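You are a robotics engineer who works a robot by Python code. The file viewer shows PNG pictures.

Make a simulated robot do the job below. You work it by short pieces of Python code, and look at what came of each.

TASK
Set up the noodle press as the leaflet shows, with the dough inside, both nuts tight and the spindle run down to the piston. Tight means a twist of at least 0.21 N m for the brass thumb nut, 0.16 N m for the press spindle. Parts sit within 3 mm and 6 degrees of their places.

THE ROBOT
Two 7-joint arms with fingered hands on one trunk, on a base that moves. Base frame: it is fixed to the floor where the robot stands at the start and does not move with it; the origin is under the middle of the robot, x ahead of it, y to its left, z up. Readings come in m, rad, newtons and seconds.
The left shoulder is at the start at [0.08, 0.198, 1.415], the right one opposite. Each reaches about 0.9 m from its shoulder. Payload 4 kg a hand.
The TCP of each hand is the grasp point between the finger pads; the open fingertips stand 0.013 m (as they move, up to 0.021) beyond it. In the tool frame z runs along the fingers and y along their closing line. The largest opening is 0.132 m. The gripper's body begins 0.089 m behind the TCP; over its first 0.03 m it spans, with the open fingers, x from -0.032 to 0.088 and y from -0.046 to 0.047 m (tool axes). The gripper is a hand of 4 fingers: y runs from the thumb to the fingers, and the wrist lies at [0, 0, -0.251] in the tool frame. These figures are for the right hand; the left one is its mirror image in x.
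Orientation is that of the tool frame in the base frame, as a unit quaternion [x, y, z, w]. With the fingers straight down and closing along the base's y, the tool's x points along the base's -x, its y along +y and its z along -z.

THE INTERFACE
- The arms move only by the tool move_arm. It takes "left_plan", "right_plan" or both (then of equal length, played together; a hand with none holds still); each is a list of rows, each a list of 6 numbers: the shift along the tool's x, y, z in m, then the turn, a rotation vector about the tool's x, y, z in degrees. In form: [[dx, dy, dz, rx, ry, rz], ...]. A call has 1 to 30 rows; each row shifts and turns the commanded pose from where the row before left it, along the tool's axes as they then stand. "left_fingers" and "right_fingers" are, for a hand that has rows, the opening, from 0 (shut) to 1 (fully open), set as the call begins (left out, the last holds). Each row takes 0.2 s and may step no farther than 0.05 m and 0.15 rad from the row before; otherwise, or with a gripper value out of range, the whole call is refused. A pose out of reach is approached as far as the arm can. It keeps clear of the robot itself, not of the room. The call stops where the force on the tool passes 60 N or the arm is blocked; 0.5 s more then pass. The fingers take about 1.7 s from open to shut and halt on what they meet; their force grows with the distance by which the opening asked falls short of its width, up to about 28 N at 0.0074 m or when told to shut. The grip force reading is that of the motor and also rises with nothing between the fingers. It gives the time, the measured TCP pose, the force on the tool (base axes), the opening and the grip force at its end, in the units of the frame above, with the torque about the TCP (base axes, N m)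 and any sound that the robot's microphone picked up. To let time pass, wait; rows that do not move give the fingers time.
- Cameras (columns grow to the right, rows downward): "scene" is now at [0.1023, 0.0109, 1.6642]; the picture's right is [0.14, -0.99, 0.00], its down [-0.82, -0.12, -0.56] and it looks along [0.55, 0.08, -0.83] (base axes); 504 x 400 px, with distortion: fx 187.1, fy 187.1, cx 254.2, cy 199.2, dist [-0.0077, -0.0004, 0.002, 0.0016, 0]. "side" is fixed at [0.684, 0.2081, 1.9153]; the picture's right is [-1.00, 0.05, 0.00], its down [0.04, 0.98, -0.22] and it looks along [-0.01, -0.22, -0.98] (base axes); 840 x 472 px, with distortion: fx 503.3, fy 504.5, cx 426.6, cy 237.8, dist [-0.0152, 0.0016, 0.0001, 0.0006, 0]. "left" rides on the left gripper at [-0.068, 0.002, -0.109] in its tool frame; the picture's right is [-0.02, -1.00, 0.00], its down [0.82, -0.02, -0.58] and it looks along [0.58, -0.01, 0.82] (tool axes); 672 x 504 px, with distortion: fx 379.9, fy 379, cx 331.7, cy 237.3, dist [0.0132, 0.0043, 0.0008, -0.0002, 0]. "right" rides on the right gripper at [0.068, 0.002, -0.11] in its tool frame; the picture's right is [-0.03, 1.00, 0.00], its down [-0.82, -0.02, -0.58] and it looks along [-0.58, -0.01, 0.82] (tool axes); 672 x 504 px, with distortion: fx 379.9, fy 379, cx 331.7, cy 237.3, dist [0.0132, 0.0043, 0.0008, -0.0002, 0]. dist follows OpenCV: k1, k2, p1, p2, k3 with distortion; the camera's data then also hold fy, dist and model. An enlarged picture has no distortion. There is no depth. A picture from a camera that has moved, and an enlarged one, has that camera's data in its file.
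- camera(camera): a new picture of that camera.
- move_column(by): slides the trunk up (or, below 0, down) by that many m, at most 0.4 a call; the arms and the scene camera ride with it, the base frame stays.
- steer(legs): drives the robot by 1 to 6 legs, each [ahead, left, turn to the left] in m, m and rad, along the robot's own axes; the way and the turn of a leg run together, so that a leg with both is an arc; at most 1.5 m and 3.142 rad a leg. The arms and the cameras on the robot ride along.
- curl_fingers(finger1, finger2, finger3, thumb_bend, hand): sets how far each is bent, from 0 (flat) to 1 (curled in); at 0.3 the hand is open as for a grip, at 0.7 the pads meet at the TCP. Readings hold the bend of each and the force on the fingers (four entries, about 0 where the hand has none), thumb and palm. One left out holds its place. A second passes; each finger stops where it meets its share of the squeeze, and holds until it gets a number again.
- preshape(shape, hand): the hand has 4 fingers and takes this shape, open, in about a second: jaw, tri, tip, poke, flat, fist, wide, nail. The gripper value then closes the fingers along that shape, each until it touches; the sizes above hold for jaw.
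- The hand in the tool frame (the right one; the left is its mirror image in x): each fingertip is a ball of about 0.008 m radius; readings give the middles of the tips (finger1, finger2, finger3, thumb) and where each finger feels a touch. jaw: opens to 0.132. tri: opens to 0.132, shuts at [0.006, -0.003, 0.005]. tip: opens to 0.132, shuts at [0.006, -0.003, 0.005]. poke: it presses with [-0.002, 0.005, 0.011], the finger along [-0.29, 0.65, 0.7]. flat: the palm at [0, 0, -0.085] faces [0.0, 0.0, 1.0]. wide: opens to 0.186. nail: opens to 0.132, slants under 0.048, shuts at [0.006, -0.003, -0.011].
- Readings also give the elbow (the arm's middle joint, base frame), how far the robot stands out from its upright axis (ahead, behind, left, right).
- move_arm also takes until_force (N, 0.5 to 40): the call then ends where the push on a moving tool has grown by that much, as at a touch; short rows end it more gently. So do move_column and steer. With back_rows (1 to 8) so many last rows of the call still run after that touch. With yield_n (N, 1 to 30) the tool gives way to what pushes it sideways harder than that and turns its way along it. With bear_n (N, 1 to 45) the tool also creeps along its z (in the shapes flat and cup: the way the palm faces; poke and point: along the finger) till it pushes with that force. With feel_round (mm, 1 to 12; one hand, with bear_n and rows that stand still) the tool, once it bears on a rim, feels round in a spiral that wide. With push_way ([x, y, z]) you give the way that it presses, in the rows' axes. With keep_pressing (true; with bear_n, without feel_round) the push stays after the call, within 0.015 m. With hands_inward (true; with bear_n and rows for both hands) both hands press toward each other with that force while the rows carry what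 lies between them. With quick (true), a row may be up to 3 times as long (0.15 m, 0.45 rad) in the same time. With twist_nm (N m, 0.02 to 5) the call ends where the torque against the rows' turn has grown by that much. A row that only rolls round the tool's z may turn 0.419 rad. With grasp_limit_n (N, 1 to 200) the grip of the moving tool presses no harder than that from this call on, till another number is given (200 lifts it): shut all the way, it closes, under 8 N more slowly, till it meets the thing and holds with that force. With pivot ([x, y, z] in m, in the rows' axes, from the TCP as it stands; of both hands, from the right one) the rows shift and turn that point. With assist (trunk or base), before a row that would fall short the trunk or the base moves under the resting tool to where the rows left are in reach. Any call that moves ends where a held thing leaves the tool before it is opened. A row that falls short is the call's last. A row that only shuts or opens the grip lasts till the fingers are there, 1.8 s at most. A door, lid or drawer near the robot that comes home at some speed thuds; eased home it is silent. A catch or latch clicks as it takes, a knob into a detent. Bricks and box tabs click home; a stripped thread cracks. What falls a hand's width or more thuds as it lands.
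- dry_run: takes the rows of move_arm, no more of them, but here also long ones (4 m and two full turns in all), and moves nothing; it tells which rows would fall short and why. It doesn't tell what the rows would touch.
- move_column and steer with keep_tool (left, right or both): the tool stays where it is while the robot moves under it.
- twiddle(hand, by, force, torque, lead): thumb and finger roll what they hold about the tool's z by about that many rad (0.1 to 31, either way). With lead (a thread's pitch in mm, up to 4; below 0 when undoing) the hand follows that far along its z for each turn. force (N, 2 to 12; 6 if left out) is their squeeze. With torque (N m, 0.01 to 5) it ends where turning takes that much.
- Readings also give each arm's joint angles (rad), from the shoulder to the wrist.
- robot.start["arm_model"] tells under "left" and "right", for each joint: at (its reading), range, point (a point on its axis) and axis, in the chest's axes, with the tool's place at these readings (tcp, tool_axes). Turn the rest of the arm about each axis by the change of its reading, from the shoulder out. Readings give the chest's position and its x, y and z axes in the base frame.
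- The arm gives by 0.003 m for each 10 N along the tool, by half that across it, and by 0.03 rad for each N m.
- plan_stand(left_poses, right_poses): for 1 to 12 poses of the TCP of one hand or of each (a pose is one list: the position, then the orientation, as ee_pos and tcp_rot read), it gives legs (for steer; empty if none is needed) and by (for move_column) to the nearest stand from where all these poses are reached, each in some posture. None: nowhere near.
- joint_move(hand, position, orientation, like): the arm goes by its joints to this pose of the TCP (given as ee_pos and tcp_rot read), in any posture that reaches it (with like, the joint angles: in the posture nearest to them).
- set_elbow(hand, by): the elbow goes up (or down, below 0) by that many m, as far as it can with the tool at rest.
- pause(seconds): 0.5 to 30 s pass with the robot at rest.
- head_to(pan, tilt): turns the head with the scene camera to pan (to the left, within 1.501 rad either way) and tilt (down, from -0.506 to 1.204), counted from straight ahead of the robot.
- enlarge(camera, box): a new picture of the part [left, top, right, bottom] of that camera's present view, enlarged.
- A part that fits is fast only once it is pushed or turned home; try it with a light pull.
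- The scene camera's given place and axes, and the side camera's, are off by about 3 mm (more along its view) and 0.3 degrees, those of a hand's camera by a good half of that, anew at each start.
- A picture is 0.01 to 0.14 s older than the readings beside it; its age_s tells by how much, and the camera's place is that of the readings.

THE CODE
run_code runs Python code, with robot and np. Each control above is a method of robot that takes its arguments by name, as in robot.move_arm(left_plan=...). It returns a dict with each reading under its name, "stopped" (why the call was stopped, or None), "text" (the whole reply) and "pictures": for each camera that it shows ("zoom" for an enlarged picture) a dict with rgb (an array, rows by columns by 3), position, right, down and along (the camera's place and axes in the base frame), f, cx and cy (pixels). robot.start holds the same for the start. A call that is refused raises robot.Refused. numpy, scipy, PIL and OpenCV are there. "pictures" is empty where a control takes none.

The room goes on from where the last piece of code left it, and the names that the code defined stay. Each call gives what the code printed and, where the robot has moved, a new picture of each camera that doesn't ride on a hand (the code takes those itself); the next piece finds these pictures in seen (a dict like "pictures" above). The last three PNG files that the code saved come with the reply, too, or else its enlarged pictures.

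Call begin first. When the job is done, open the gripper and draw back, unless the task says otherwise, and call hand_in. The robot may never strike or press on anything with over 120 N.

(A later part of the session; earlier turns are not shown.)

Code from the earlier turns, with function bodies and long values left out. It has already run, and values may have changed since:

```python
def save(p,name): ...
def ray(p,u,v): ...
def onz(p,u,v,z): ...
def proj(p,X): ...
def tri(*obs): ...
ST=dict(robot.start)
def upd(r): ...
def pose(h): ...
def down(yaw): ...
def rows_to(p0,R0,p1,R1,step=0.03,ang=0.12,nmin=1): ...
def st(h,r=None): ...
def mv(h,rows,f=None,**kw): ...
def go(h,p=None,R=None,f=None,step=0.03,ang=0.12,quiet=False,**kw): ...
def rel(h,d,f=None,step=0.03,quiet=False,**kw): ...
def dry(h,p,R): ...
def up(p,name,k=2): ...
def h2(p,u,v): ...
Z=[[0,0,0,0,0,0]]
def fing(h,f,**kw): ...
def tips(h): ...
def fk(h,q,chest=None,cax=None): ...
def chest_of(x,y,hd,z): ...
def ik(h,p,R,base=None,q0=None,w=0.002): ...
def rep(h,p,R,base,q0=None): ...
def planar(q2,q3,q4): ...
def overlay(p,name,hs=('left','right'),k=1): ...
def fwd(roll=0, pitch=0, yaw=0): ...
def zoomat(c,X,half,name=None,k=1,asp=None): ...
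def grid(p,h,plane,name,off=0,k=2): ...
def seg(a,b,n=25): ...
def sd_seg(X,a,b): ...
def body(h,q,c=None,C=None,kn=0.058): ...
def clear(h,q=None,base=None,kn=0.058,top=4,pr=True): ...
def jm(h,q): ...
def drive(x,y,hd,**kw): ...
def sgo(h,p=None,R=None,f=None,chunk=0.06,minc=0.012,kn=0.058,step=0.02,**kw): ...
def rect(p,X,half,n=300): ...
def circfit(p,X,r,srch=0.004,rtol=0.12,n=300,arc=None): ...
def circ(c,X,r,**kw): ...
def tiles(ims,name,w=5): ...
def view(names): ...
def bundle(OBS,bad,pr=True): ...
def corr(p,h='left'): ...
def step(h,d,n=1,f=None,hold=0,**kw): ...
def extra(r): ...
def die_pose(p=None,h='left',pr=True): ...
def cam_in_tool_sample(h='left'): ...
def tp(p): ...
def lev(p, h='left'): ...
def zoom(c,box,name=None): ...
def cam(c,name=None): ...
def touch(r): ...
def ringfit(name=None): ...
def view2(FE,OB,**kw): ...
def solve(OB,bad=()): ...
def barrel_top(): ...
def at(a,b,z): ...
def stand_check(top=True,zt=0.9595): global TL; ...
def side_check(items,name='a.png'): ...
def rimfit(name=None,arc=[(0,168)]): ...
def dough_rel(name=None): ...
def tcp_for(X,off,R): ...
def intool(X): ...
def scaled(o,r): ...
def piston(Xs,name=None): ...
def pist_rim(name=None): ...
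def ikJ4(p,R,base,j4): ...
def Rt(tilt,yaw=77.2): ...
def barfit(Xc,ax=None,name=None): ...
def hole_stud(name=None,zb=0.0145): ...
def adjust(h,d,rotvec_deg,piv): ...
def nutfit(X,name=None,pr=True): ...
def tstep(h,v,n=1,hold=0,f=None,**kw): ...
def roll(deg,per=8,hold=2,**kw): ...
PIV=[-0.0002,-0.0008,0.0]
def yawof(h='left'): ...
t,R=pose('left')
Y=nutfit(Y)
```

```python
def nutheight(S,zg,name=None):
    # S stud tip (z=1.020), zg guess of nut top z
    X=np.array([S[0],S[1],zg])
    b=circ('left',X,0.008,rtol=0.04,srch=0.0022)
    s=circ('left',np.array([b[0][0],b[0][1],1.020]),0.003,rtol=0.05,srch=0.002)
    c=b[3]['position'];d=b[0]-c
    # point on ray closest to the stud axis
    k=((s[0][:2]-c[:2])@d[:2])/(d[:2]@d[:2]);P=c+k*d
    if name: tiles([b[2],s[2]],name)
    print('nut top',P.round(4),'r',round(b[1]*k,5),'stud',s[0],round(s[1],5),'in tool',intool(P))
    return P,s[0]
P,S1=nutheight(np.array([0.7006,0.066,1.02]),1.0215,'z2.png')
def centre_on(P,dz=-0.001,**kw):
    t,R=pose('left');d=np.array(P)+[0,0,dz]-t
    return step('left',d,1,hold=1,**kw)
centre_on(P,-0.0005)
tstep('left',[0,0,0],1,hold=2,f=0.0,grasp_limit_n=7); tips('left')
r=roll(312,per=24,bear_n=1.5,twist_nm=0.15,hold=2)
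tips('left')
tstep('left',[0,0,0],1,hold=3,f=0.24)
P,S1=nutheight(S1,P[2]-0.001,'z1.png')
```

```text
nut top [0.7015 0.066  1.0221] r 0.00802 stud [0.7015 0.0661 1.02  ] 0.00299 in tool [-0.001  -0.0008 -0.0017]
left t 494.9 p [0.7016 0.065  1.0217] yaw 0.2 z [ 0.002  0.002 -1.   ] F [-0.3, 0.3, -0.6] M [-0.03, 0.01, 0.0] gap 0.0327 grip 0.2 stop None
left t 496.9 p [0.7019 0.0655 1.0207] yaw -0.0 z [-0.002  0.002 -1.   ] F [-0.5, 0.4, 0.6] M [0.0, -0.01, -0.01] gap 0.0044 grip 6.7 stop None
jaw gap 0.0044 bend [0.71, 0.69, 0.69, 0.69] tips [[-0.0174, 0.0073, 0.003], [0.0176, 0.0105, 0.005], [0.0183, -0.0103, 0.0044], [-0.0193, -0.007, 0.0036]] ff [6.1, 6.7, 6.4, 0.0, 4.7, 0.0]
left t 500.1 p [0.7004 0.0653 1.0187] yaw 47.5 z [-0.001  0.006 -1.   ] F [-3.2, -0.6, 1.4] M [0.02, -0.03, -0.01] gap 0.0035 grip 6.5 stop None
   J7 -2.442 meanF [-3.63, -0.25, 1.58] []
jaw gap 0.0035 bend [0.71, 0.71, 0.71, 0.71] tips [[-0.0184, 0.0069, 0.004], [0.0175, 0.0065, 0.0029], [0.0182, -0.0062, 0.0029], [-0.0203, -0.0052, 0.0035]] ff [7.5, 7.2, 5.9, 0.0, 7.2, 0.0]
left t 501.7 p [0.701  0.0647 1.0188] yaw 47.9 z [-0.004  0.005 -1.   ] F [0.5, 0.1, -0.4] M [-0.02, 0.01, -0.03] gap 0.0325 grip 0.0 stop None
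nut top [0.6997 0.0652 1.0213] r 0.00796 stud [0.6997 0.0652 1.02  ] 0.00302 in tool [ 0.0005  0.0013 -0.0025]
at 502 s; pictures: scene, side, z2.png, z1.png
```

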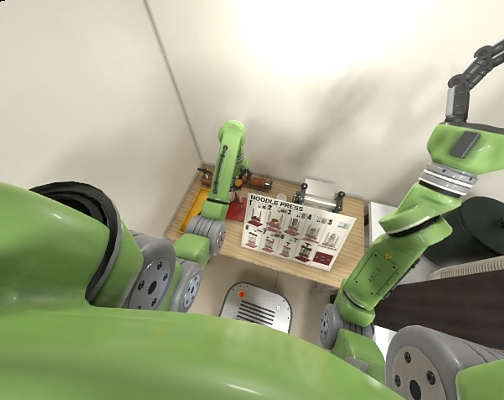

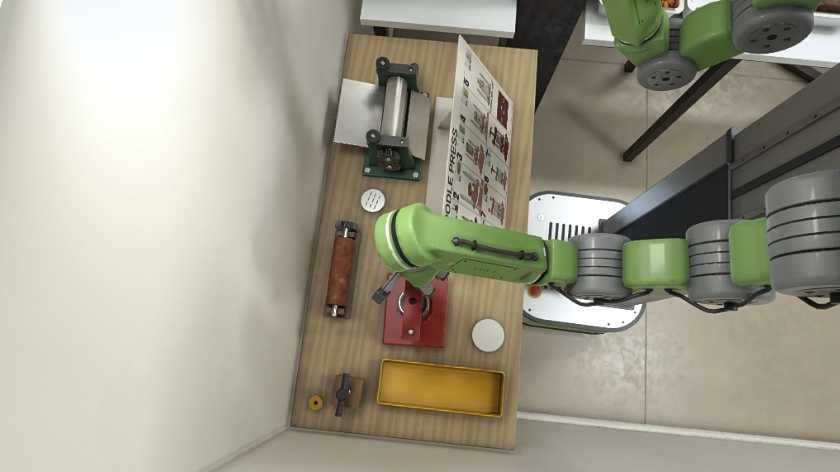

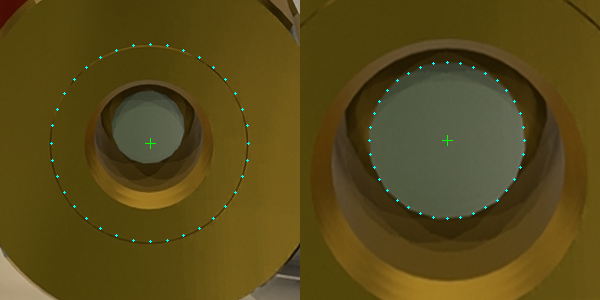

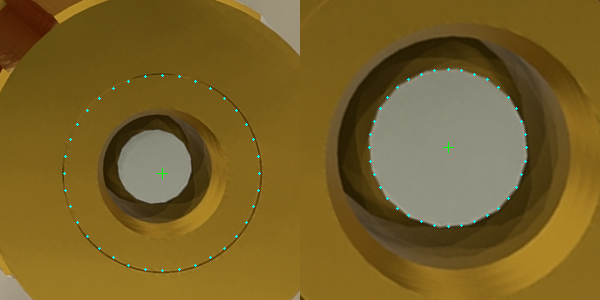

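```python
def stroke(P,S,deg=312,per=24,tw=0.15,lim=7,bear=1.5,name=None):
    # fingers open, at the end of the last stroke
    y=yawof(); back=(-y)%360   # roll back (counter-clockwise) up to yaw 0
    if 3<back<340: roll(-back,per=24,hold=1)
    P,S=nutheight(S,P[2])
    t,R=pose('left');tgt=np.array([P[0],P[1],max(P[2]+0.0003,1.0165)])
    step('left',tgt-t,1,hold=1)
    tstep('left',[0,0,0],1,hold=2,f=0.0,grasp_limit_n=lim); tips('left')
    r=roll(deg,per=per,bear_n=bear,twist_nm=tw,hold=2)
    stp=r['stopped']
    tstep('left',[0,0,0],1,hold=3,f=0.24)
    P,S=nutheight(S,P[2]-0.0009,name)
    return P,S,stp
for k in range(3):
    P,S1,stp=stroke(P,S1,name='z1.png'); print('---',P,stp)
    if stp or P[2]<1.0182: break
```

```text
left t 504.9 p [0.7004 0.0649 1.0193] yaw 0.3 z [-0.004 -0.    -1.   ] F [-0.1, -0.8, -0.2] M [-0.02, -0.01, -0.05] gap 0.0324 grip 0.0 stop None
   J7 2.489 meanF None []
nut top [0.7002 0.0654 1.0213] r 0.00818 stud [0.7002 0.0654 1.02  ] 0.00302 in tool [ 0.0002  0.0005 -0.002 ]
left t 505.4 p [0.7004 0.0661 1.0214] yaw -0.0 z [-0.004  0.002 -1.   ] F [0.0, -1.0, 0.4] M [-0.01, -0.01, 0.03] gap 0.0324 grip 0.0 stop None
left t 507.9 p [0.7003 0.0672 1.021 ] yaw 0.1 z [-0.004  0.002 -1.   ] F [1.9, 0.6, 0.9] M [-0.01, 0.03, 0.06] gap 0.0002 grip 6.5 stop None
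jaw gap 0.0002 bend [0.71, 0.71, 0.7, 0.7] tips [[-0.0183, 0.0048, 0.0068], [0.0178, 0.0059, 0.0048], [0.018, -0.0072, 0.0058], [-0.0189, -0.0042, 0.0044]] ff [9.8, 7.5, 8.6, 0.0, 7.6, 0.0]
left t 511.0 p [0.7001 0.0652 1.0184] yaw 47.9 z [-0.003  0.001 -1.   ] F [-0.2, 0.8, 1.9] M [0.03, -0.01, 0.01] gap 0.0002 grip 6.8 stop None
   J7 -2.498 meanF [-0.23, 1.05, 1.21] []
left t 512.6 p [0.6997 0.065  1.018 ] yaw 48.0 z [-0.003  0.003 -1.   ] F [0.1, -0.8, -0.7] M [-0.03, -0.04, 0.01] gap 0.0332 grip 0.1 stop None
nut top [0.7003 0.0661 1.0202] r 0.00786 stud [0.7003 0.0661 1.02  ] 0.00298 in tool [-0.0012  0.0003 -0.0022]
--- [0.7003 0.0661 1.0202] None
left t 515.9 p [0.6998 0.0649 1.0178] yaw 0.3 z [-0.002 -0.    -1.   ] F [0.7, 0.7, 0.9] M [0.01, -0.01, 0.03] gap 0.033 grip 0.1 stop None
   J7 2.499 meanF None []
nut top [0.7008 0.0656 1.0201] r 0.00785 stud [0.7008 0.0656 1.02  ] 0.00298 in tool [-0.001   0.0007 -0.0023]
left t 516.5 p [0.702  0.0652 1.0205] yaw 0.3 z [-0.002 -0.    -1.   ] F [0.2, 0.2, 0.2] M [-0.02, 0.0, 0.02] gap 0.033 grip 0.0 stop None
left t 519.1 p [0.7015 0.066  1.0198] yaw 0.3 z [-0.002 -0.    -1.   ] F [-0.8, -2.2, -0.1] M [-0.04, -0.01, 0.01] gap 0.0 grip 7.3 stop None
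jaw gap 0.0 bend [0.71, 0.7, 0.7, 0.7] tips [[-0.0178, 0.004, 0.0046], [0.018, 0.0086, 0.0043], [0.0177, -0.008, 0.0044], [-0.018, -0.0023, 0.0035]] ff [7.6, 5.0, 9.3, 0.0, 7.1, 0.0]
left t 522.3 p [0.7015 0.0658 1.0187] yaw 47.9 z [-0.002  0.005 -1.   ] F [-1.1, -2.4, 1.2] M [-0.02, 0.0, 0.05] gap 0.0 grip 7.2 stop None
   J7 -2.478 meanF [-1.35, -2.21, 1.16] []
left t 524.1 p [0.7028 0.0673 1.0191] yaw 48.3 z [-0.002  0.005 -1.   ] F [0.0, -0.2, -0.6] M [-0.02, 0.0, -0.02] gap 0.0316 grip 0.0 stop None
nut top [0.7007 0.0656 1.0191] r 0.00802 stud [0.7007 0.0656 1.02  ] 0.00304 in tool [0.0026 0.0004 0.    ]
--- [0.7007 0.0656 1.0191] None
left t 527.3 p [0.7019 0.0664 1.0169] yaw 0.2 z [-0.002 -0.    -1.   ] F [0.0, 0.4, -0.7] M [-0.02, 0.0, -0.03] gap 0.0316 grip 0.1 stop None
   J7 2.475 meanF None []
nut top [0.7023 0.0656 1.0191] r 0.00809 stud [0.7023 0.0656 1.02  ] 0.00298 in tool [-0.0004 -0.0008 -0.0022]
left t 528.3 p [0.7014 0.0662 1.0191] yaw 0.2 z [-0.004 -0.    -1.   ] F [-0.4, 0.2, -1.4] M [-0.03, 0.0, -0.01] gap 0.0316 grip 0.0 stop None
left t 530.7 p [0.7014 0.0658 1.0188] yaw 0.2 z [-0.004 -0.    -1.   ] F [0.1, 0.3, -0.4] M [0.0, 0.02, 0.03] gap 0.0 grip 7.0 stop None
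jaw gap 0.0 bend [0.71, 0.7, 0.7, 0.7] tips [[-0.0179, 0.0046, 0.0049], [0.0179, 0.0079, 0.0043], [0.0175, -0.0078, 0.0052], [-0.019, -0.0024, 0.0033]] ff [8.2, 5.2, 8.4, 0.0, 5.9, 0.0]
left t 533.9 p [0.7016 0.065  1.0163] yaw 47.5 z [ 0.     0.004 -1.   ] F [-1.7, 0.0, 0.1] M [-0.02, 0.03, 0.03] gap 0.0 grip 6.6 stop None
   J7 -2.541 meanF [-2.76, 0.12, 0.99] []
left t 535.6 p [0.7024 0.0653 1.0164] yaw 47.9 z [-0.001  0.006 -1.   ] F [-0.6, -0.9, 2.5] M [0.06, 0.03, 0.03] gap 0.0314 grip 0.0 stop None
nut top [0.7008 0.0649 1.0179] r 0.00791 stud [0.7008 0.0649 1.02  ] 0.003 in tool [ 0.0013  0.0009 -0.0015]
--- [0.7008 0.0649 1.0179] None
at 536 s; pictures: scene, side, z1.png
```

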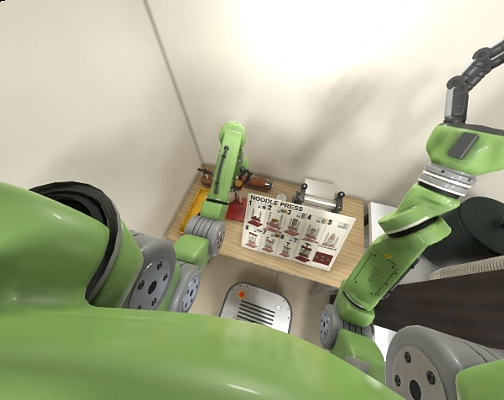

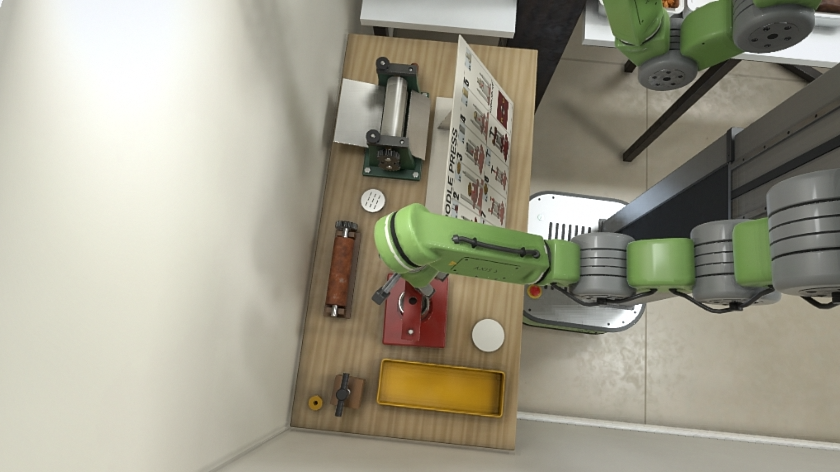

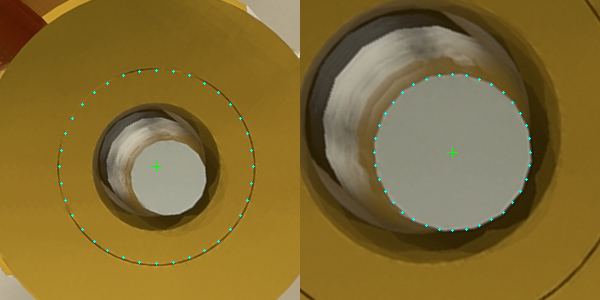

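```python
step('left',[0,0,0.0025],1,hold=1)
def stroke2(P,S,deg=312,per=8,tw=0.12,lim=7,zt=1.0185,name=None,opn=True):
    y=yawof(); back=(-y)%360
    if 3<back<340:
        t,R=pose('left')
        if t[2]<1.0195: step('left',[0,0,1.0205-t[2]],1)
        roll(-back,per=24,hold=1)
    P,S=nutheight(S,P[2])
    t,R=pose('left');tgt=np.array([P[0],P[1],zt])
    step('left',tgt-t,1,hold=1)
    tstep('left',[0,0,0],1,hold=2,f=0.0,grasp_limit_n=lim); tips('left')
    stp=None
    for k in range(2):
        r=roll(deg/2,per=per,twist_nm=tw,hold=0)
        stp=r['stopped']
        if stp: print(r['text']); return P,S,stp
    tstep('left',[0,0,-0.001],1,hold=3,f=0.24)
    P,S=nutheight(S,P[2]-0.0009,name)
    return P,S,stp
for k in range(2):
    P,S1,stp=stroke2(P,S1,name='z1.png'); print('---',P,stp)
    if stp: break
```

```text
left t 536.2 p [0.7022 0.0651 1.0188] yaw 47.9 z [-0.002  0.005 -1.   ] F [-0.6, -0.2, -0.5] M [0.01, -0.01, 0.01] gap 0.0312 grip 0.1 stop None
left t 537.3 p [0.7017 0.0664 1.0195] yaw 47.9 z [-0.002  0.004 -1.   ] F [-0.5, 0.1, -0.1] M [-0.02, 0.05, 0.0] gap 0.0313 grip 0.1 stop None
left t 540.6 p [0.7029 0.0649 1.0195] yaw 0.0 z [-0.004 -0.002 -1.   ] F [0.8, -0.4, 0.1] M [-0.01, 0.0, -0.04] gap 0.0313 grip 0.1 stop None
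   J7 2.487 meanF None []
nut top [0.7021 0.0653 1.018 ] r 0.00811 stud [0.7021 0.0653 1.02  ] 0.00299 in tool [0.0008 0.0004 0.0015]
left t 541.1 p [0.7004 0.0664 1.018 ] yaw -0.2 z [-0.006  0.    -1.   ] F [0.1, 0.1, 0.1] M [0.04, 0.04, 0.02] gap 0.0313 grip 0.1 stop None
left t 543.0 p [0.7007 0.0663 1.0182] yaw -0.2 z [-0.004  0.    -1.   ] F [0.8, 0.8, 0.2] M [0.0, 0.0, -0.01] gap 0.0 grip 7.1 stop None
jaw gap 0.0 bend [0.7, 0.7, 0.69, 0.7] tips [[-0.0178, 0.0059, 0.0057], [0.018, 0.0072, 0.0051], [0.0178, -0.009, 0.0054], [-0.0188, -0.005, 0.0061]] ff [4.6, 5.7, 4.3, 0.0, 5.6, 0.0]
left t 545.8 p [0.7018 0.067  1.0174] yaw -73.3 z [-0.     0.003 -1.   ] F [2.0, -0.6, 0.4] M [-0.03, -0.03, 0.07] gap 0.0 grip 7.2 stop stopped in row 10 (left hand): the torque grew by the amount asked; the commanded pose is now the measured one
   J7 1.292 meanF None []
time: 545.8
left_ee_pos: [0.7018, 0.067, 1.0174]
left_tcp_rot: [0.597, 0.802, 0.001, -0.001]
left_wrist_force: [2.0, -0.6, 0.4]
left_moment: [-0.03, -0.03, 0.07]
left_finger_gap: 0.0
left_grip_force: 7.2
left_shape: jaw
left_bend: [0.71, 0.72, 0.7, 0.7]
left_finger forces: [9.4, 10.4, 8.3, 0.1, 6.8, 0.0]
left_fingertips: [[-0.0178, 0.0059, 0.0057], [0.018, 0.0039, 0.0048], [0.0178, -0.009, 0.0054], [-0.0201, 0.0001, 0.004]]
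left_touch: [[-0.0137, 0.0032, 0.0063], [0.0137, 0.002, 0.0052], [0.0151, -0.0045, 0.0059], [-0.0143, 0.0, 0.0028]]
left_joint angles: [0.054, -0.222, 1.318, 0.761, 0.878, -2.36, 1.292]
left_elbow: [0.3998, 0.1023, 1.219]
right_ee_pos: [0.5616, -0.3576, 1.5659]
right_tcp_rot: [-0.047, 0.317, -0.424, 0.847]
right_wrist_force: [-0.4, 0.2, -0.9]
right_moment: [0.01, -0.01, -0.02]
right_finger_gap: 0.0385
right_grip_force: 0.1
right_shape: jaw
right_bend: [0.58, 0.58, 0.58, 0.58]
right_finger forces: [0.0, 0.0, 0.1, 0.1, 0.0, 0.0]
right_fingertips: [[0.0175, 0.0273, 0.0049], [-0.0174, 0.0274, 0.0054], [-0.0191, -0.0268, 0.005], [0.0176, -0.0279, 0.005]]
right_joint angles: [0.003, -0.312, 0.637, 2.309, 2.55, 0.185, 1.344]
right_elbow: [0.2377, -0.2778, 1.1178]
left joints allow a turn about the tool's z of: [4.712, -1.745]
trunk travel left (down, up): [-0.836, 0.004]
robot x, y, heading: [0.1575, -0.0624, -0.175]
stands out: [0.575, 0.275, 0.282, 0.283]
chest position: [0.1602, -0.0619, 1.4261]
chest axes: [[0.9847, -0.174, -0.0024], [0.174, 0.9847, -0.0003], [0.0024, -0.0001, 1.0]]
head pan, tilt: [0.298, 1.049]
stopped in row 10 (left hand): the torque grew by the amount asked; the commanded pose is now the measured one
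--- [0.7021 0.0653 1.018 ] stopped in row 10 (left hand): the torque grew by the amount asked; the commanded pose is now the measured one
at 546 s; pictures: scene, side, 1065_zoom.png, 1067_zoom.png
```

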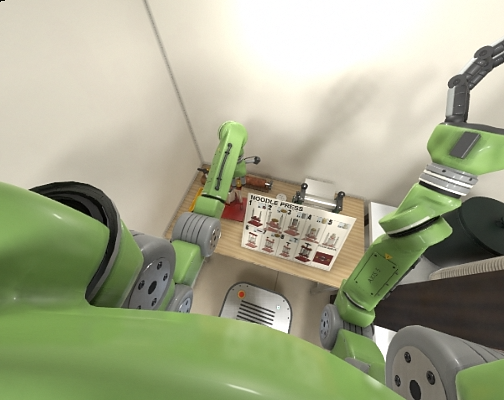

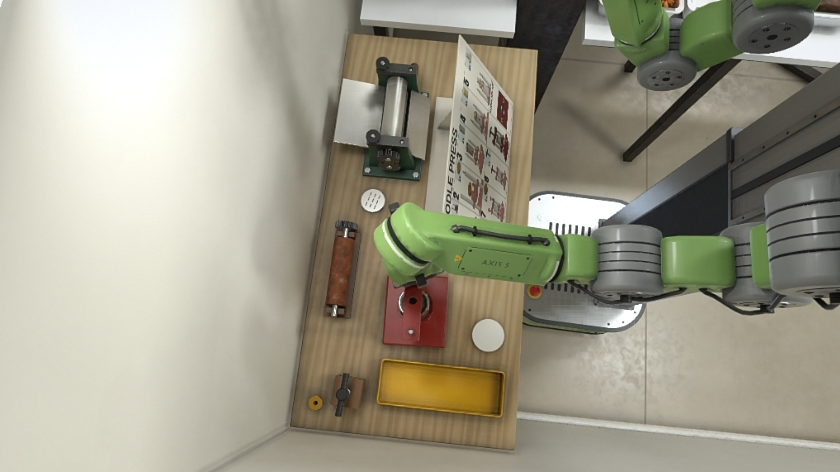

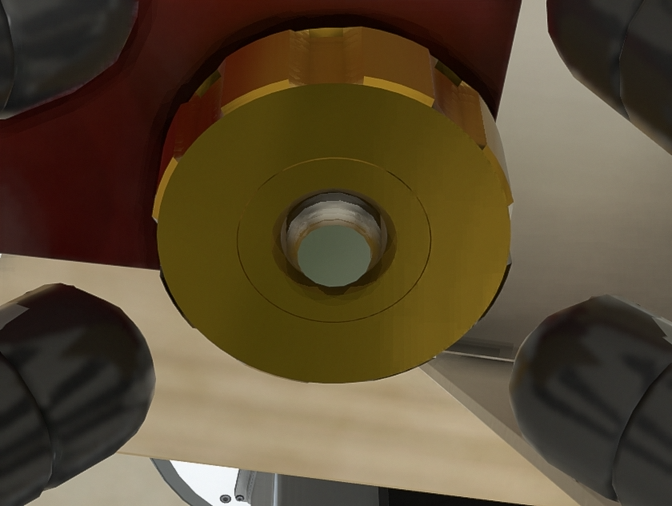

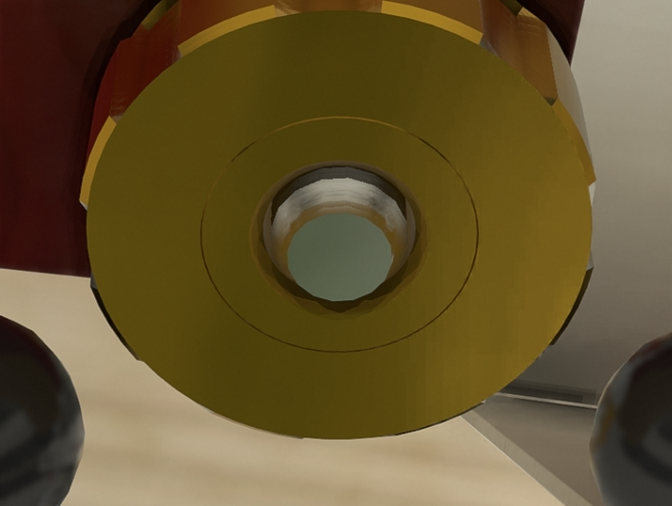

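```python
def mz(n=4):
    v=[]
    for i in range(n):
        r=upd(robot.pause(seconds=0.5));v.append(ST['left_moment'])
    v=np.array(v);return v.mean(0).round(3),v[:,2]
print(mz())
for k in range(4):
    r=mv('left',[[0,0,0,0,0,2]]*3,twist_nm=0.25);st('left');print(mz(3),ST['left_fingertips'])
    if r['stopped']: break
z=zoomat('left',P,0.03,'z1.png')
```

```text
(array([ 0.03 , -0.01 ,  0.042]), array([0.06, 0.03, 0.02, 0.06]))
left t 548.7 p [0.702  0.0669 1.0173] yaw -79.1 z [ 0.003  0.003 -1.   ] F [2.4, 1.3, 0.0] M [0.04, -0.04, 0.13] gap 0.0 grip 6.9 stop None
(array([ 0.007, -0.023,  0.157]), array([0.17, 0.16, 0.14])) [[-0.0178, 0.0059, 0.0057], [0.018, 0.0039, 0.0048], [0.0178, -0.009, 0.0054], [-0.0201, 0.0001, 0.004]]
left t 551.0 p [0.7021 0.067  1.0173] yaw -84.9 z [ 0.001  0.001 -1.   ] F [3.9, -0.4, -0.2] M [0.01, -0.03, 0.16] gap 0.0 grip 7.1 stop None
(array([-0.003, -0.027,  0.177]), array([0.15, 0.18, 0.2 ])) [[-0.0187, 0.0073, 0.0063], [0.0183, 0.0023, 0.0052], [0.0178, -0.009, 0.0054], [-0.0199, 0.0001, 0.0033]]
left t 553.3 p [0.7025 0.066  1.0166] yaw -90.8 z [-0.001 -0.001 -1.   ] F [2.3, -3.3, 0.8] M [-0.04, -0.03, 0.15] gap 0.0 grip 7.0 stop None
(array([ 0.007, -0.01 ,  0.103]), array([0.14, 0.09, 0.08])) [[-0.0187, 0.0073, 0.0063], [0.018, 0.0031, 0.0043], [0.018, -0.0102, 0.005], [-0.0203, 0.0016, 0.0045]]
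left t 555.8 p [0.7021 0.0659 1.0169] yaw -97.0 z [ 0.004 -0.002 -1.   ] F [2.3, -1.1, -1.0] M [-0.03, -0.02, 0.17] gap 0.0 grip 7.0 stop None
(array([-0.023, -0.007,  0.227]), array([0.24, 0.22, 0.22])) [[-0.018, 0.0086, 0.0075], [0.0177, 0.0031, 0.0041], [0.018, -0.0102, 0.005], [-0.0199, 0.0024, 0.0033]]
at 557 s; pictures: scene, side, z1.png
```

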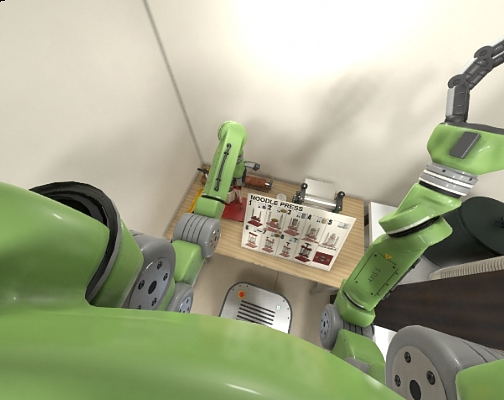

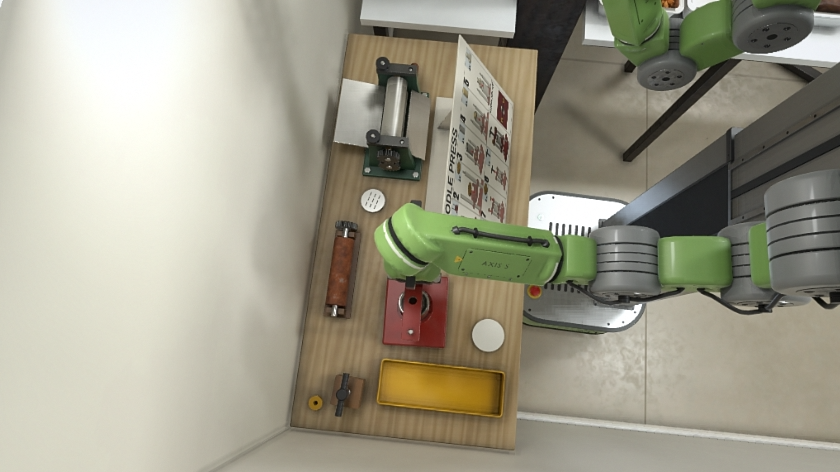

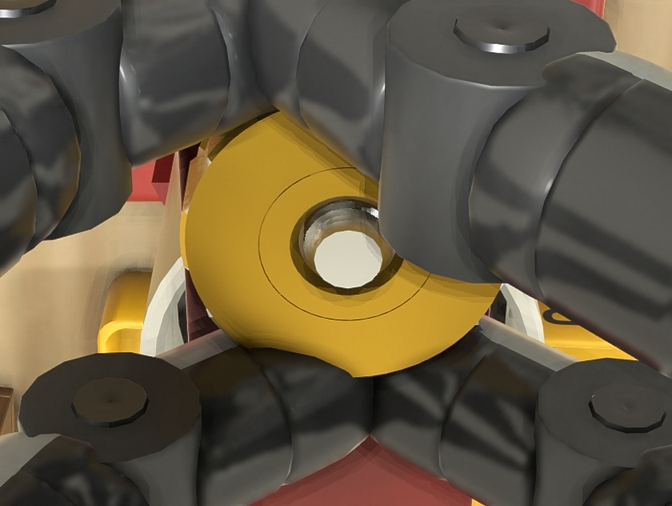

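```python
tstep('left',[0,0,-0.002],1,hold=3,f=0.24)
P,S1=nutheight(S1,1.0177,'z2.png')
z=zoomat('left',P,0.025,'z1.png'); ZA=z
t,R=pose('left');step('left',np.array([P[0],P[1],1.0182])-t,1,hold=1)
P,S1=nutheight(S1,1.0177)
tstep('left',[0,0,0],1,hold=3,f=0.0,grasp_limit_n=18); tips('left')
print(mz(3))
for k in range(6):
    r=mv('left',[[0,0,0,0,0,1.5]]*3,twist_nm=0.3);st('left');m=mz(3);print(m,ST['left_fingertips'],ST['left_finger forces'])
    if r['stopped'] or m[0][2]>0.31: break
cam('left','l.png')
```

```text
left t 558.5 p [0.7013 0.0667 1.018 ] yaw -97.5 z [ 0.003 -0.    -1.   ] F [0.1, -0.1, -0.6] M [-0.03, -0.02, -0.02] gap 0.0322 grip 0.1 stop None
nut top [0.7009 0.0646 1.0181] r 0.00797 stud [0.7009 0.0646 1.02  ] 0.00299 in tool [-0.0022 -0.0001 -0.0001]
left t 559.2 p [0.7006 0.0649 1.0198] yaw -97.5 z [ 0.003 -0.    -1.   ] F [0.1, 0.2, -0.3] M [0.0, -0.01, 0.03] gap 0.0317 grip 0.1 stop None
nut top [0.7012 0.0656 1.0178] r 0.00815 stud [0.7012 0.0656 1.02  ] 0.00301 in tool [0.0008 0.0005 0.002 ]
left t 561.4 p [0.7016 0.0656 1.0188] yaw -97.1 z [-0.001  0.001 -1.   ] F [0.2, 2.9, 0.1] M [0.0, 0.0, 0.17] gap 0.0022 grip 17.8 stop None
jaw gap 0.0022 bend [0.7, 0.72, 0.71, 0.72] tips [[-0.0178, 0.0084, 0.0038], [0.018, 0.0041, 0.0031], [0.0182, -0.0072, 0.0045], [-0.0189, -0.0032, 0.0024]] ff [24.8, 20.2, 20.3, 0.0, 0.1, 0.0]
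(array([-0.01,  0.05,  0.16]), array([0.17, 0.15, 0.16]))
left t 563.7 p [0.7016 0.0657 1.019 ] yaw -101.3 z [ 0.  0. -1.] F [3.2, 2.5, -0.5] M [-0.03, 0.04, 0.21] gap 0.0017 grip 18.3 stop None
(array([-0.04 ,  0.007,  0.203]), array([0.2 , 0.21, 0.2 ])) [[-0.0178, 0.0084, 0.0038], [0.018, 0.0041, 0.0031], [0.0182, -0.0072, 0.0045], [-0.0195, -0.002, 0.0021]] [0.0, 0.0, 20.6, 0.0, 0.0, 0.0]
left t 566.0 p [0.7025 0.0654 1.0194] yaw -105.7 z [-0.005 -0.004 -1.   ] F [1.9, 1.6, 0.1] M [0.0, 0.0, 0.18] gap 0.0011 grip 17.8 stop None
(array([-0.02 ,  0.033,  0.207]), array([0.19, 0.24, 0.19])) [[-0.0178, 0.0084, 0.0038], [0.0181, 0.0037, 0.0029], [0.0182, -0.0072, 0.0045], [-0.0195, -0.002, 0.0021]] [0.0, 0.0, 0.0, 0.0, 0.1, 0.0]
left t 568.3 p [0.7029 0.0652 1.0197] yaw -110.1 z [-0.006  0.005 -1.   ] F [1.3, 1.9, 0.7] M [0.06, 0.01, 0.22] gap 0.0011 grip 18.1 stop None
(array([ 0.033, -0.01 ,  0.203]), array([0.2 , 0.2 , 0.21])) [[-0.0178, 0.0084, 0.0038], [0.0183, 0.0026, 0.0016], [0.0173, -0.007, 0.0046], [-0.02, -0.0008, 0.0016]] [0.0, 0.0, 0.1, 0.0, 0.1, 0.1]
left t 570.7 p [0.7029 0.0651 1.0198] yaw -114.7 z [ 0.001  0.006 -1.   ] F [3.9, 4.1, -1.0] M [0.05, 0.0, 0.21] gap 0.0008 grip 18.0 stop None
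(array([0.033, 0.01 , 0.223]), array([0.23, 0.2 , 0.24])) [[-0.0175, 0.0089, 0.0031], [0.0183, 0.0026, 0.0016], [0.0173, -0.007, 0.0046], [-0.02, -0.0008, 0.0016]] [0.0, 0.0, 0.1, 0.0, 0.1, 0.0]
left t 573.1 p [0.7029 0.065  1.0199] yaw -119.2 z [-0.005  0.004 -1.   ] F [5.4, 3.1, -0.3] M [0.04, 0.03, 0.25] gap 0.0007 grip 18.2 stop None
(array([0.057, 0.007, 0.253]), array([0.23, 0.25, 0.28])) [[-0.0175, 0.0089, 0.0031], [0.0183, 0.0026, 0.0016], [0.0173, -0.007, 0.0046], [-0.02, -0.0008, 0.0016]] [0.0, 0.0, 0.1, 0.0, 26.1, 0.0]
left t 575.6 p [0.703  0.065  1.0199] yaw -123.8 z [-0.     0.004 -1.   ] F [5.1, 0.4, 0.3] M [0.03, 0.01, 0.29] gap 0.0003 grip 17.6 stop None
(array([0.017, 0.013, 0.28 ]), array([0.3 , 0.26, 0.28])) [[-0.0175, 0.0096, 0.005], [0.0184, 0.0019, 0.0018], [0.0173, -0.007, 0.0046], [-0.02, -0.0008, 0.0016]] [0.1, 0.0, 0.0, 0.0, 28.6, 0.0]
at 577 s; pictures: scene, side, z2.png, z1.png, l.png
```

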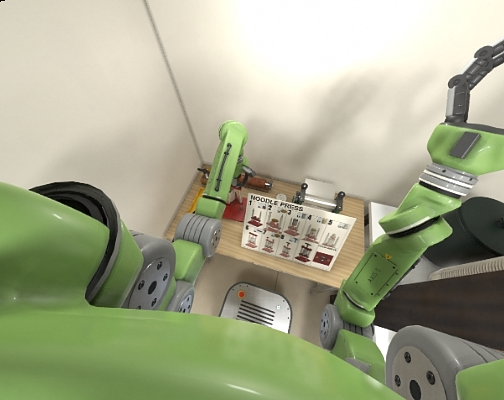

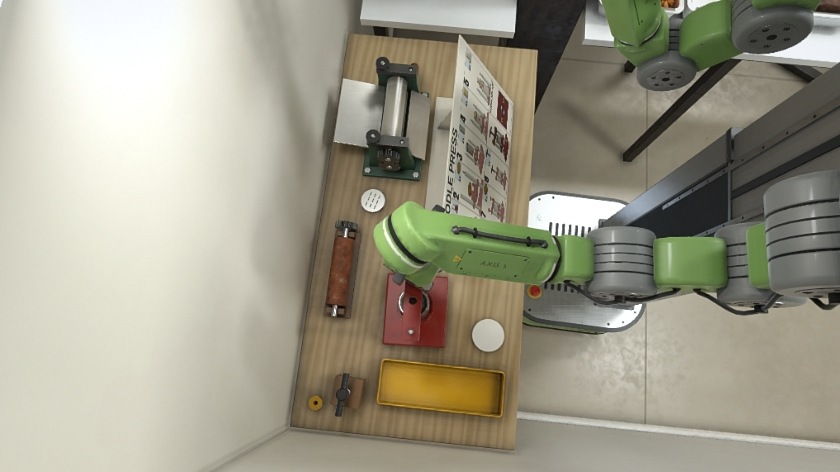

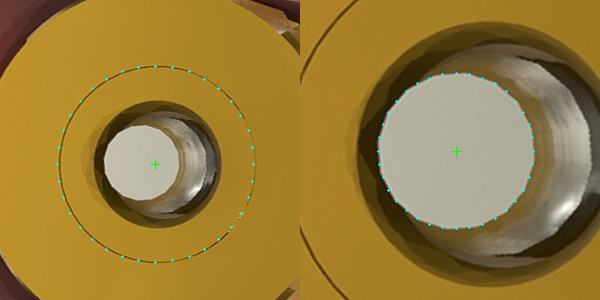

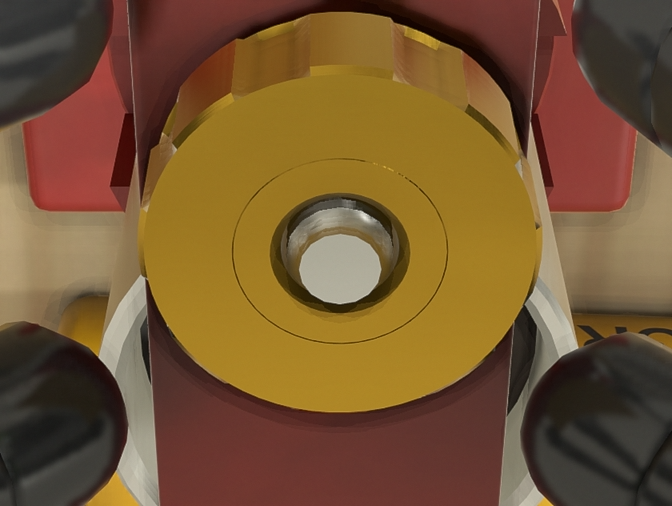

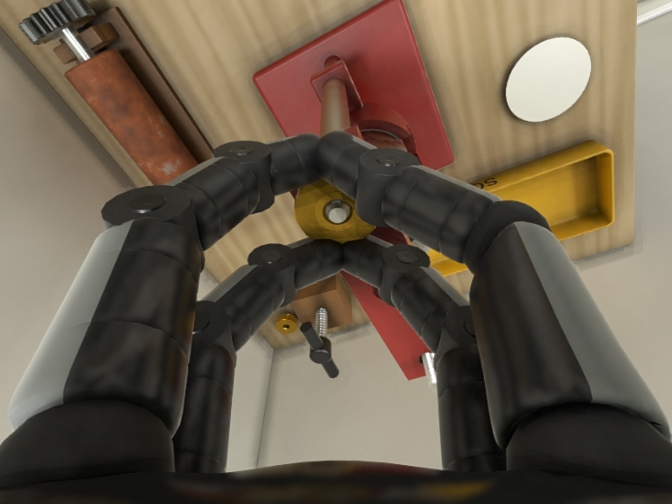

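```python
for k in range(5):
    r=mv('left',[[0,0,0,0,0,1.5]]*3,twist_nm=0.3);st('left');m=mz(3);print(m,ST['left_fingertips'],ST['left_finger forces'],[l for l in r['text'].split('\n') if 'sound' in l or 'heard' in l or 'microphone' in l])
    if r['stopped'] or m[0][2]>0.34: break
y1=yawof()
tstep('left',[0,0,-0.001],1,hold=3,f=0.24)
print(mz(3))
roll(y1+97.5,per=24,hold=1)
P,S1=nutheight(S1,1.0177,'z2.png')
z=zoomat('left',P,0.025,'z1.png'); ZB=z
```

```text
left t 578.0 p [0.702  0.0655 1.0188] yaw -128.2 z [-0.002  0.004 -1.   ] F [5.7, 1.6, 0.3] M [0.05, 0.03, 0.3] gap 0.0001 grip 18.0 stop None
(array([0.03, 0.02, 0.3 ]), array([0.33, 0.29, 0.28])) [[-0.0175, 0.0096, 0.005], [0.0184, 0.0019, 0.0018], [0.018, -0.008, 0.0047], [-0.0211, 0.0002, 0.0022]] [0.1, 0.0, 0.0, 0.0, 29.7, 0.1] []
left t 580.4 p [0.7022 0.0652 1.0188] yaw -132.5 z [-0.002  0.005 -1.   ] F [4.3, 2.3, 0.1] M [0.06, 0.01, 0.34] gap 0.0001 grip 17.9 stop None
(array([0.023, 0.017, 0.31 ]), array([0.31, 0.3 , 0.32])) [[-0.0175, 0.0096, 0.005], [0.0174, 0.0007, 0.0013], [0.018, -0.008, 0.0047], [-0.0211, 0.0002, 0.0022]] [0.0, 0.0, 0.0, 0.0, 30.8, 0.1] []
left t 582.8 p [0.7022 0.0651 1.0188] yaw -136.8 z [-0.001  0.002 -1.   ] F [4.9, 1.9, -0.8] M [0.05, -0.02, 0.29] gap 0.0 grip 17.8 stop None
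(array([0.033, 0.007, 0.33 ]), array([0.33, 0.35, 0.31])) [[-0.0175, 0.0096, 0.005], [0.0174, 0.0007, 0.0013], [0.018, -0.008, 0.0047], [-0.0211, 0.0002, 0.0022]] [0.0, 0.0, 0.1, 0.1, 31.1, 0.0] []
left t 585.3 p [0.7033 0.0651 1.0197] yaw -141.6 z [ 0.004  0.001 -1.   ] F [4.2, 1.7, -0.1] M [0.05, -0.02, 0.33] gap 0.0 grip 18.7 stop None
(array([ 0.05 , -0.01 ,  0.323]), array([0.33, 0.33, 0.31])) [[-0.0175, 0.0096, 0.005], [0.0174, 0.0007, 0.0013], [0.018, -0.008, 0.0047], [-0.0211, 0.0002, 0.0022]] [0.1, 0.0, 0.1, 0.0, 33.2, 0.0] []
left t 587.6 p [0.7038 0.0639 1.0192] yaw -146.3 z [ 0.004  0.001 -1.   ] F [4.1, 0.3, 0.3] M [0.05, -0.01, 0.2] gap 0.0 grip 18.1 stop None
(array([ 0.07 , -0.02 ,  0.223]), array([0.19, 0.25, 0.23])) [[-0.0175, 0.0096, 0.005], [0.0174, 0.0007, 0.0013], [0.018, -0.008, 0.0047], [-0.0211, 0.0002, 0.0022]] [0.1, 0.0, 0.0, 0.1, 0.1, 0.1] []
left t 590.3 p [0.702  0.0636 1.0198] yaw -146.8 z [ 0.001  0.002 -1.   ] F [0.3, -0.3, -0.6] M [0.0, -0.01, -0.01] gap 0.032 grip 0.1 stop None
(array([-0.007,  0.01 , -0.01 ]), array([-0.03, -0.03,  0.03]))
left t 592.7 p [0.7008 0.0637 1.0206] yaw -97.4 z [-0.004  0.002 -1.   ] F [0.9, 0.6, 0.1] M [0.01, -0.02, 0.0] gap 0.0311 grip 0.1 stop None
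   J7 0.922 meanF None []
nut top [0.7011 0.0653 1.0179] r 0.00802 stud [0.7012 0.0653 1.02  ] 0.00301 in tool [0.0016 0.0001 0.0027]
at 593 s; pictures: scene, side, z2.png, z1.png
```

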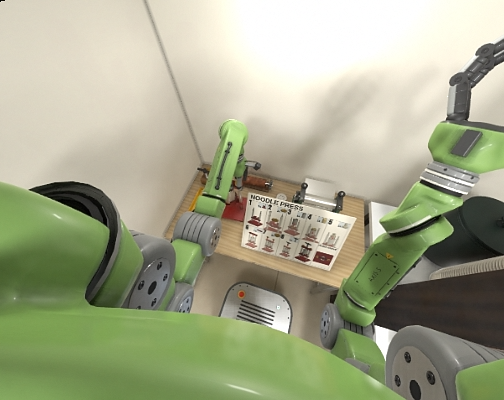

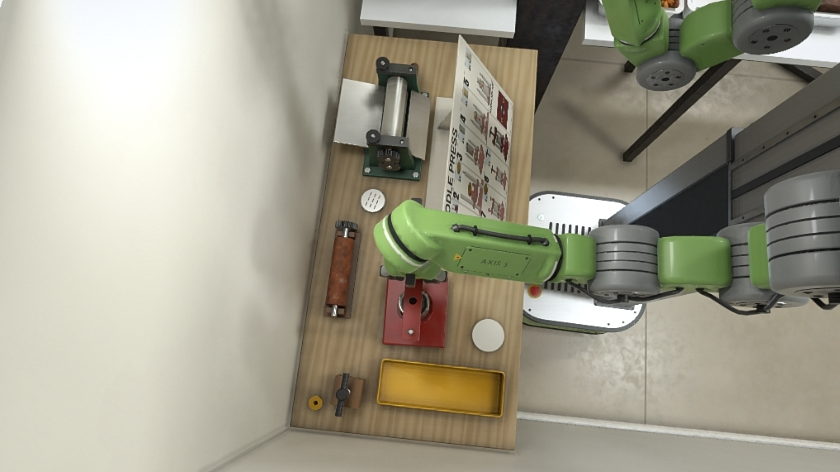

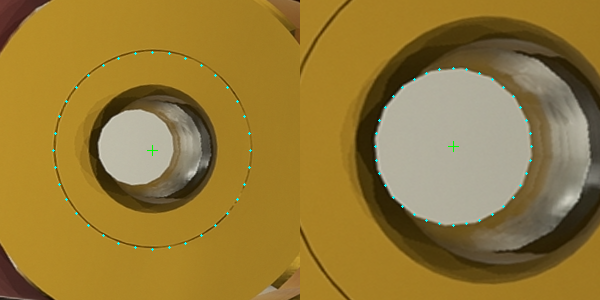

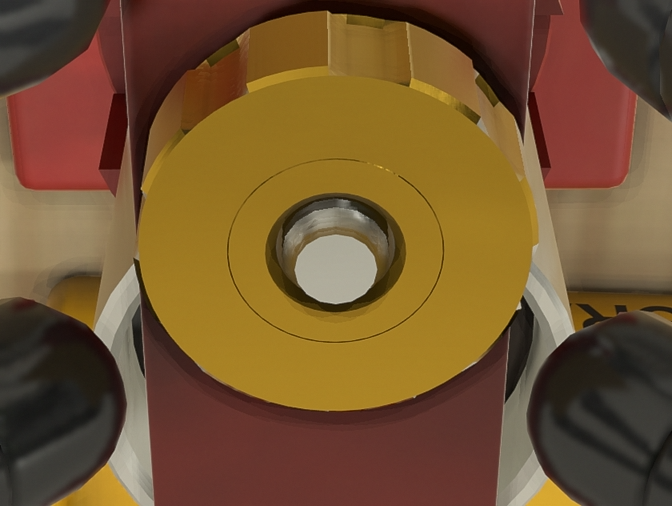

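```python
t,R=pose('left');step('left',np.array([P[0],P[1],1.0185])-t,1,hold=1)
P,S1=nutheight(S1,1.0177)
r=tstep('left',[0,0,0],1,hold=3,f=0.0,grasp_limit_n=20); tips('left'); extra(r)
print(mz(3))
for k in range(7):
    r=mv('left',[[0,0,0,0,0,1.2]]*3,twist_nm=0.3);st('left');extra(r);m=mz(3);print(m,ST['left_fingertips'],ST['left_finger forces'])
    if r['stopped'] or m[0][2]>0.33: break
y1=yawof()
tstep('left',[0,0,-0.001],1,hold=3,f=0.24)
roll(y1+97.5,per=24,hold=1)
P,S1=nutheight(S1,1.0177)
z=zoomat('left',P,0.025,'z1.png'); ZC=z
```

```text
left t 593.3 p [0.7016 0.0664 1.0181] yaw -97.7 z [-0.006  0.    -1.   ] F [-0.5, 0.2, -0.1] M [0.02, 0.02, 0.0] gap 0.0311 grip 0.1 stop None
nut top [0.7024 0.0662 1.0178] r 0.00815 stud [0.7023 0.0662 1.02  ] 0.00301 in tool [-0.0001  0.0008  0.0003]
left t 595.8 p [0.7007 0.0651 1.0174] yaw -98.0 z [-0.006  0.    -1.   ] F [2.0, 3.1, 0.4] M [-0.05, 0.01, -0.16] gap 0.0 grip 19.8 stop None
jaw gap 0.0 bend [0.71, 0.72, 0.73, 0.7] tips [[-0.0182, 0.0059, 0.0048], [0.0187, 0.0044, 0.0039], [0.0183, -0.0016, 0.002], [-0.0204, -0.0055, 0.0049]] ff [27.9, 22.0, 19.6, 0.0, 0.0, 0.0]
   > left joints allow a turn about the tool's z of: [4.189, -2.269]
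(array([-0.08 ,  0.01 , -0.117]), array([-0.13, -0.15, -0.07]))
left t 598.2 p [0.7014 0.0656 1.0167] yaw -101.4 z [-0.002 -0.001 -1.   ] F [2.8, 3.5, -1.5] M [-0.03, 0.02, -0.04] gap 0.0 grip 20.3 stop None
   > left joints allow a turn about the tool's z of: [4.189, -2.269]
(array([-0.087, -0.03 ,  0.01 ]), array([ 0.04, -0.01,  0.  ])) [[-0.0177, 0.0055, 0.0047], [0.0181, 0.0027, 0.0037], [0.0181, -0.0028, 0.0025], [-0.0205, -0.0019, 0.004]] [30.8, 0.0, 33.7, 0.1, 0.1, 0.0]
left t 600.6 p [0.7022 0.0662 1.0186] yaw -104.7 z [-0.003  0.    -1.   ] F [5.4, 5.0, -2.5] M [0.05, -0.02, 0.04] gap 0.0 grip 19.8 stop None
   > left joints allow a turn about the tool's z of: [4.014, -2.443]
(array([ 0.07 , -0.01 , -0.043]), array([-0.05, -0.04, -0.04])) [[-0.0184, 0.0052, 0.0047], [0.0181, 0.0008, 0.0032], [0.0176, -0.0037, 0.0039], [-0.0205, -0.0019, 0.004]] [0.1, 0.0, 0.1, 0.0, 0.1, 0.0]
left t 602.9 p [0.7021 0.0656 1.0192] yaw -108.2 z [ 0.001 -0.002 -1.   ] F [3.9, 3.4, 0.0] M [0.01, -0.03, 0.02] gap 0.0 grip 19.8 stop None
   > left joints allow a turn about the tool's z of: [4.014, -2.443]
(array([0.043, 0.   , 0.053]), array([0.07, 0.05, 0.04])) [[-0.0179, 0.0063, 0.0054], [0.0177, -0.0005, 0.0022], [0.0183, -0.0048, 0.0042], [-0.0215, 0.0001, 0.0043]] [0.0, 0.0, 0.1, 0.1, 0.1, 0.0]
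left t 605.2 p [0.7028 0.0656 1.0189] yaw -111.9 z [ 0.001  0.003 -1.   ] F [3.3, 1.2, -0.3] M [-0.02, -0.04, 0.12] gap 0.0 grip 20.4 stop None
   > left joints allow a turn about the tool's z of: [4.014, -2.443]
(array([ 0.007, -0.01 ,  0.083]), array([0.12, 0.06, 0.07])) [[-0.0179, 0.0063, 0.0054], [0.0182, 0.0001, 0.003], [0.0182, -0.0066, 0.0049], [-0.0215, 0.0001, 0.0043]] [0.0, 0.0, 0.0, 0.0, 0.0, 0.0]
left t 607.6 p [0.7024 0.0658 1.019 ] yaw -115.6 z [ 0.002 -0.003 -1.   ] F [1.2, 4.1, 0.3] M [-0.03, 0.01, 0.09] gap 0.0 grip 20.2 stop None
   > left joints allow a turn about the tool's z of: [3.84, -2.618]
(array([-0.043, -0.007,  0.05 ]), array([0.04, 0.05, 0.06])) [[-0.018, 0.0059, 0.0058], [0.0182, 0.0001, 0.003], [0.0182, -0.0066, 0.0049], [-0.0208, 0.0026, 0.0019]] [0.0, 0.0, 0.1, 0.1, 0.1, 0.0]
left t 609.9 p [0.7023 0.0659 1.0192] yaw -118.8 z [ 0.003 -0.001 -1.   ] F [0.8, 1.2, 0.9] M [-0.04, -0.04, 0.14] gap 0.0 grip 20.3 stop None
   > left joints allow a turn about the tool's z of: [3.84, -2.618]
(array([-0.037, -0.003,  0.093]), array([0.06, 0.11, 0.11])) [[-0.0188, 0.0081, 0.0058], [0.0176, -0.0015, 0.002], [0.0183, -0.0071, 0.0045], [-0.0217, 0.0045, 0.0009]] [0.0, 0.0, 0.0, 0.0, 0.0, 0.1]
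left t 612.4 p [0.7029 0.0658 1.0198] yaw -122.5 z [ 0.004  0.002 -1.   ] F [1.9, 1.1, -0.5] M [-0.03, -0.02, 0.23] gap 0.0 grip 20.3 stop None
   > left joints allow a turn about the tool's z of: [3.84, -2.618]
(array([-0.05 , -0.017,  0.223]), array([0.23, 0.23, 0.21])) [[-0.0181, 0.0085, 0.006], [0.0176, -0.0015, 0.002], [0.0183, -0.0071, 0.0045], [-0.0211, 0.0048, 0.0004]] [0.0, 0.1, 0.1, 0.0, 0.0, 0.0]
left t 615.7 p [0.7021 0.0666 1.021 ] yaw -122.8 z [-0.     0.004 -1.   ] F [-0.4, 0.4, -0.1] M [0.01, -0.03, 0.0] gap 0.0311 grip 0.1 stop None
left t 616.7 p [0.7016 0.0671 1.0206] yaw -97.9 z [-0.007  0.005 -1.   ] F [-0.7, -0.1, -0.5] M [0.0, 0.0, 0.0] gap 0.0311 grip 0.0 stop None
   J7 0.892 meanF None []
nut top [0.7016 0.0661 1.0178] r 0.00797 stud [0.7016 0.0661 1.02  ] 0.00302 in tool [-0.001   0.0001  0.0028]
at 617 s; pictures: scene, side, z1.png
```

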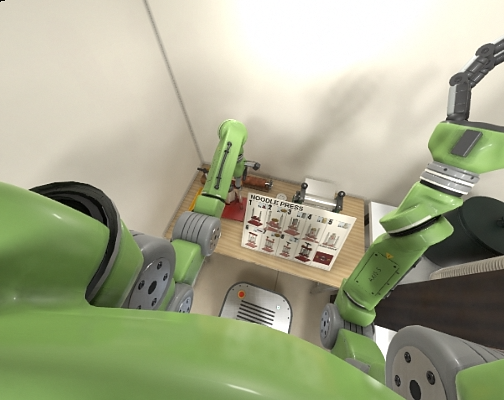

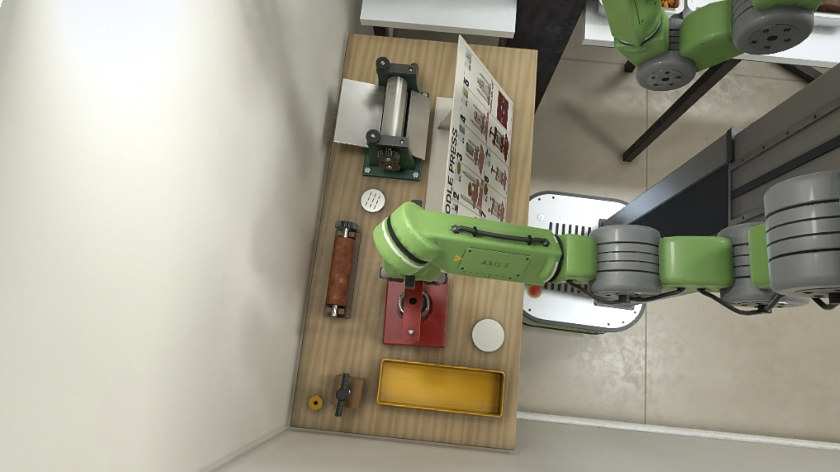

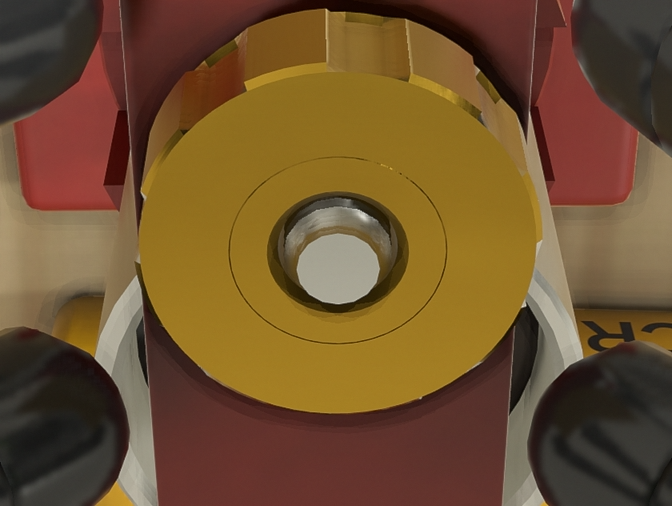

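```python
tstep('left',[0,0,-0.001],1,hold=3,f=0.36)
P,S1=nutheight(S1,1.0177)
t,R=pose('left')
tgt=np.array([P[0],P[1],1.0185])-R.apply([0.018,0,0])
step('left',tgt-t,3,hold=2)
P,S1=nutheight(S1,1.0177)
cam('left','l.png')
```

```text
left t 617.6 p [0.7018 0.0668 1.0208] yaw -98.0 z [-0.005  0.006 -1.   ] F [0.9, -0.5, 0.5] M [-0.01, 0.02, 0.01] gap 0.0465 grip 0.1 stop None
nut top [0.7016 0.066  1.0178] r 0.00796 stud [0.7016 0.066  1.02  ] 0.00302 in tool [-0.0008 -0.0001  0.003 ]
left t 618.7 p [0.6994 0.0481 1.0181] yaw -98.0 z [-0.005  0.006 -1.   ] F [-0.1, 0.1, -0.3] M [-0.01, -0.03, -0.02] gap 0.0469 grip 0.1 stop None
nut top [0.7017 0.0647 1.0178] r 0.00787 stud [0.7017 0.0647 1.02  ] 0.00299 in tool [ 0.0167 -0.      0.0004]
at 619 s; pictures: scene, side, l.png
```

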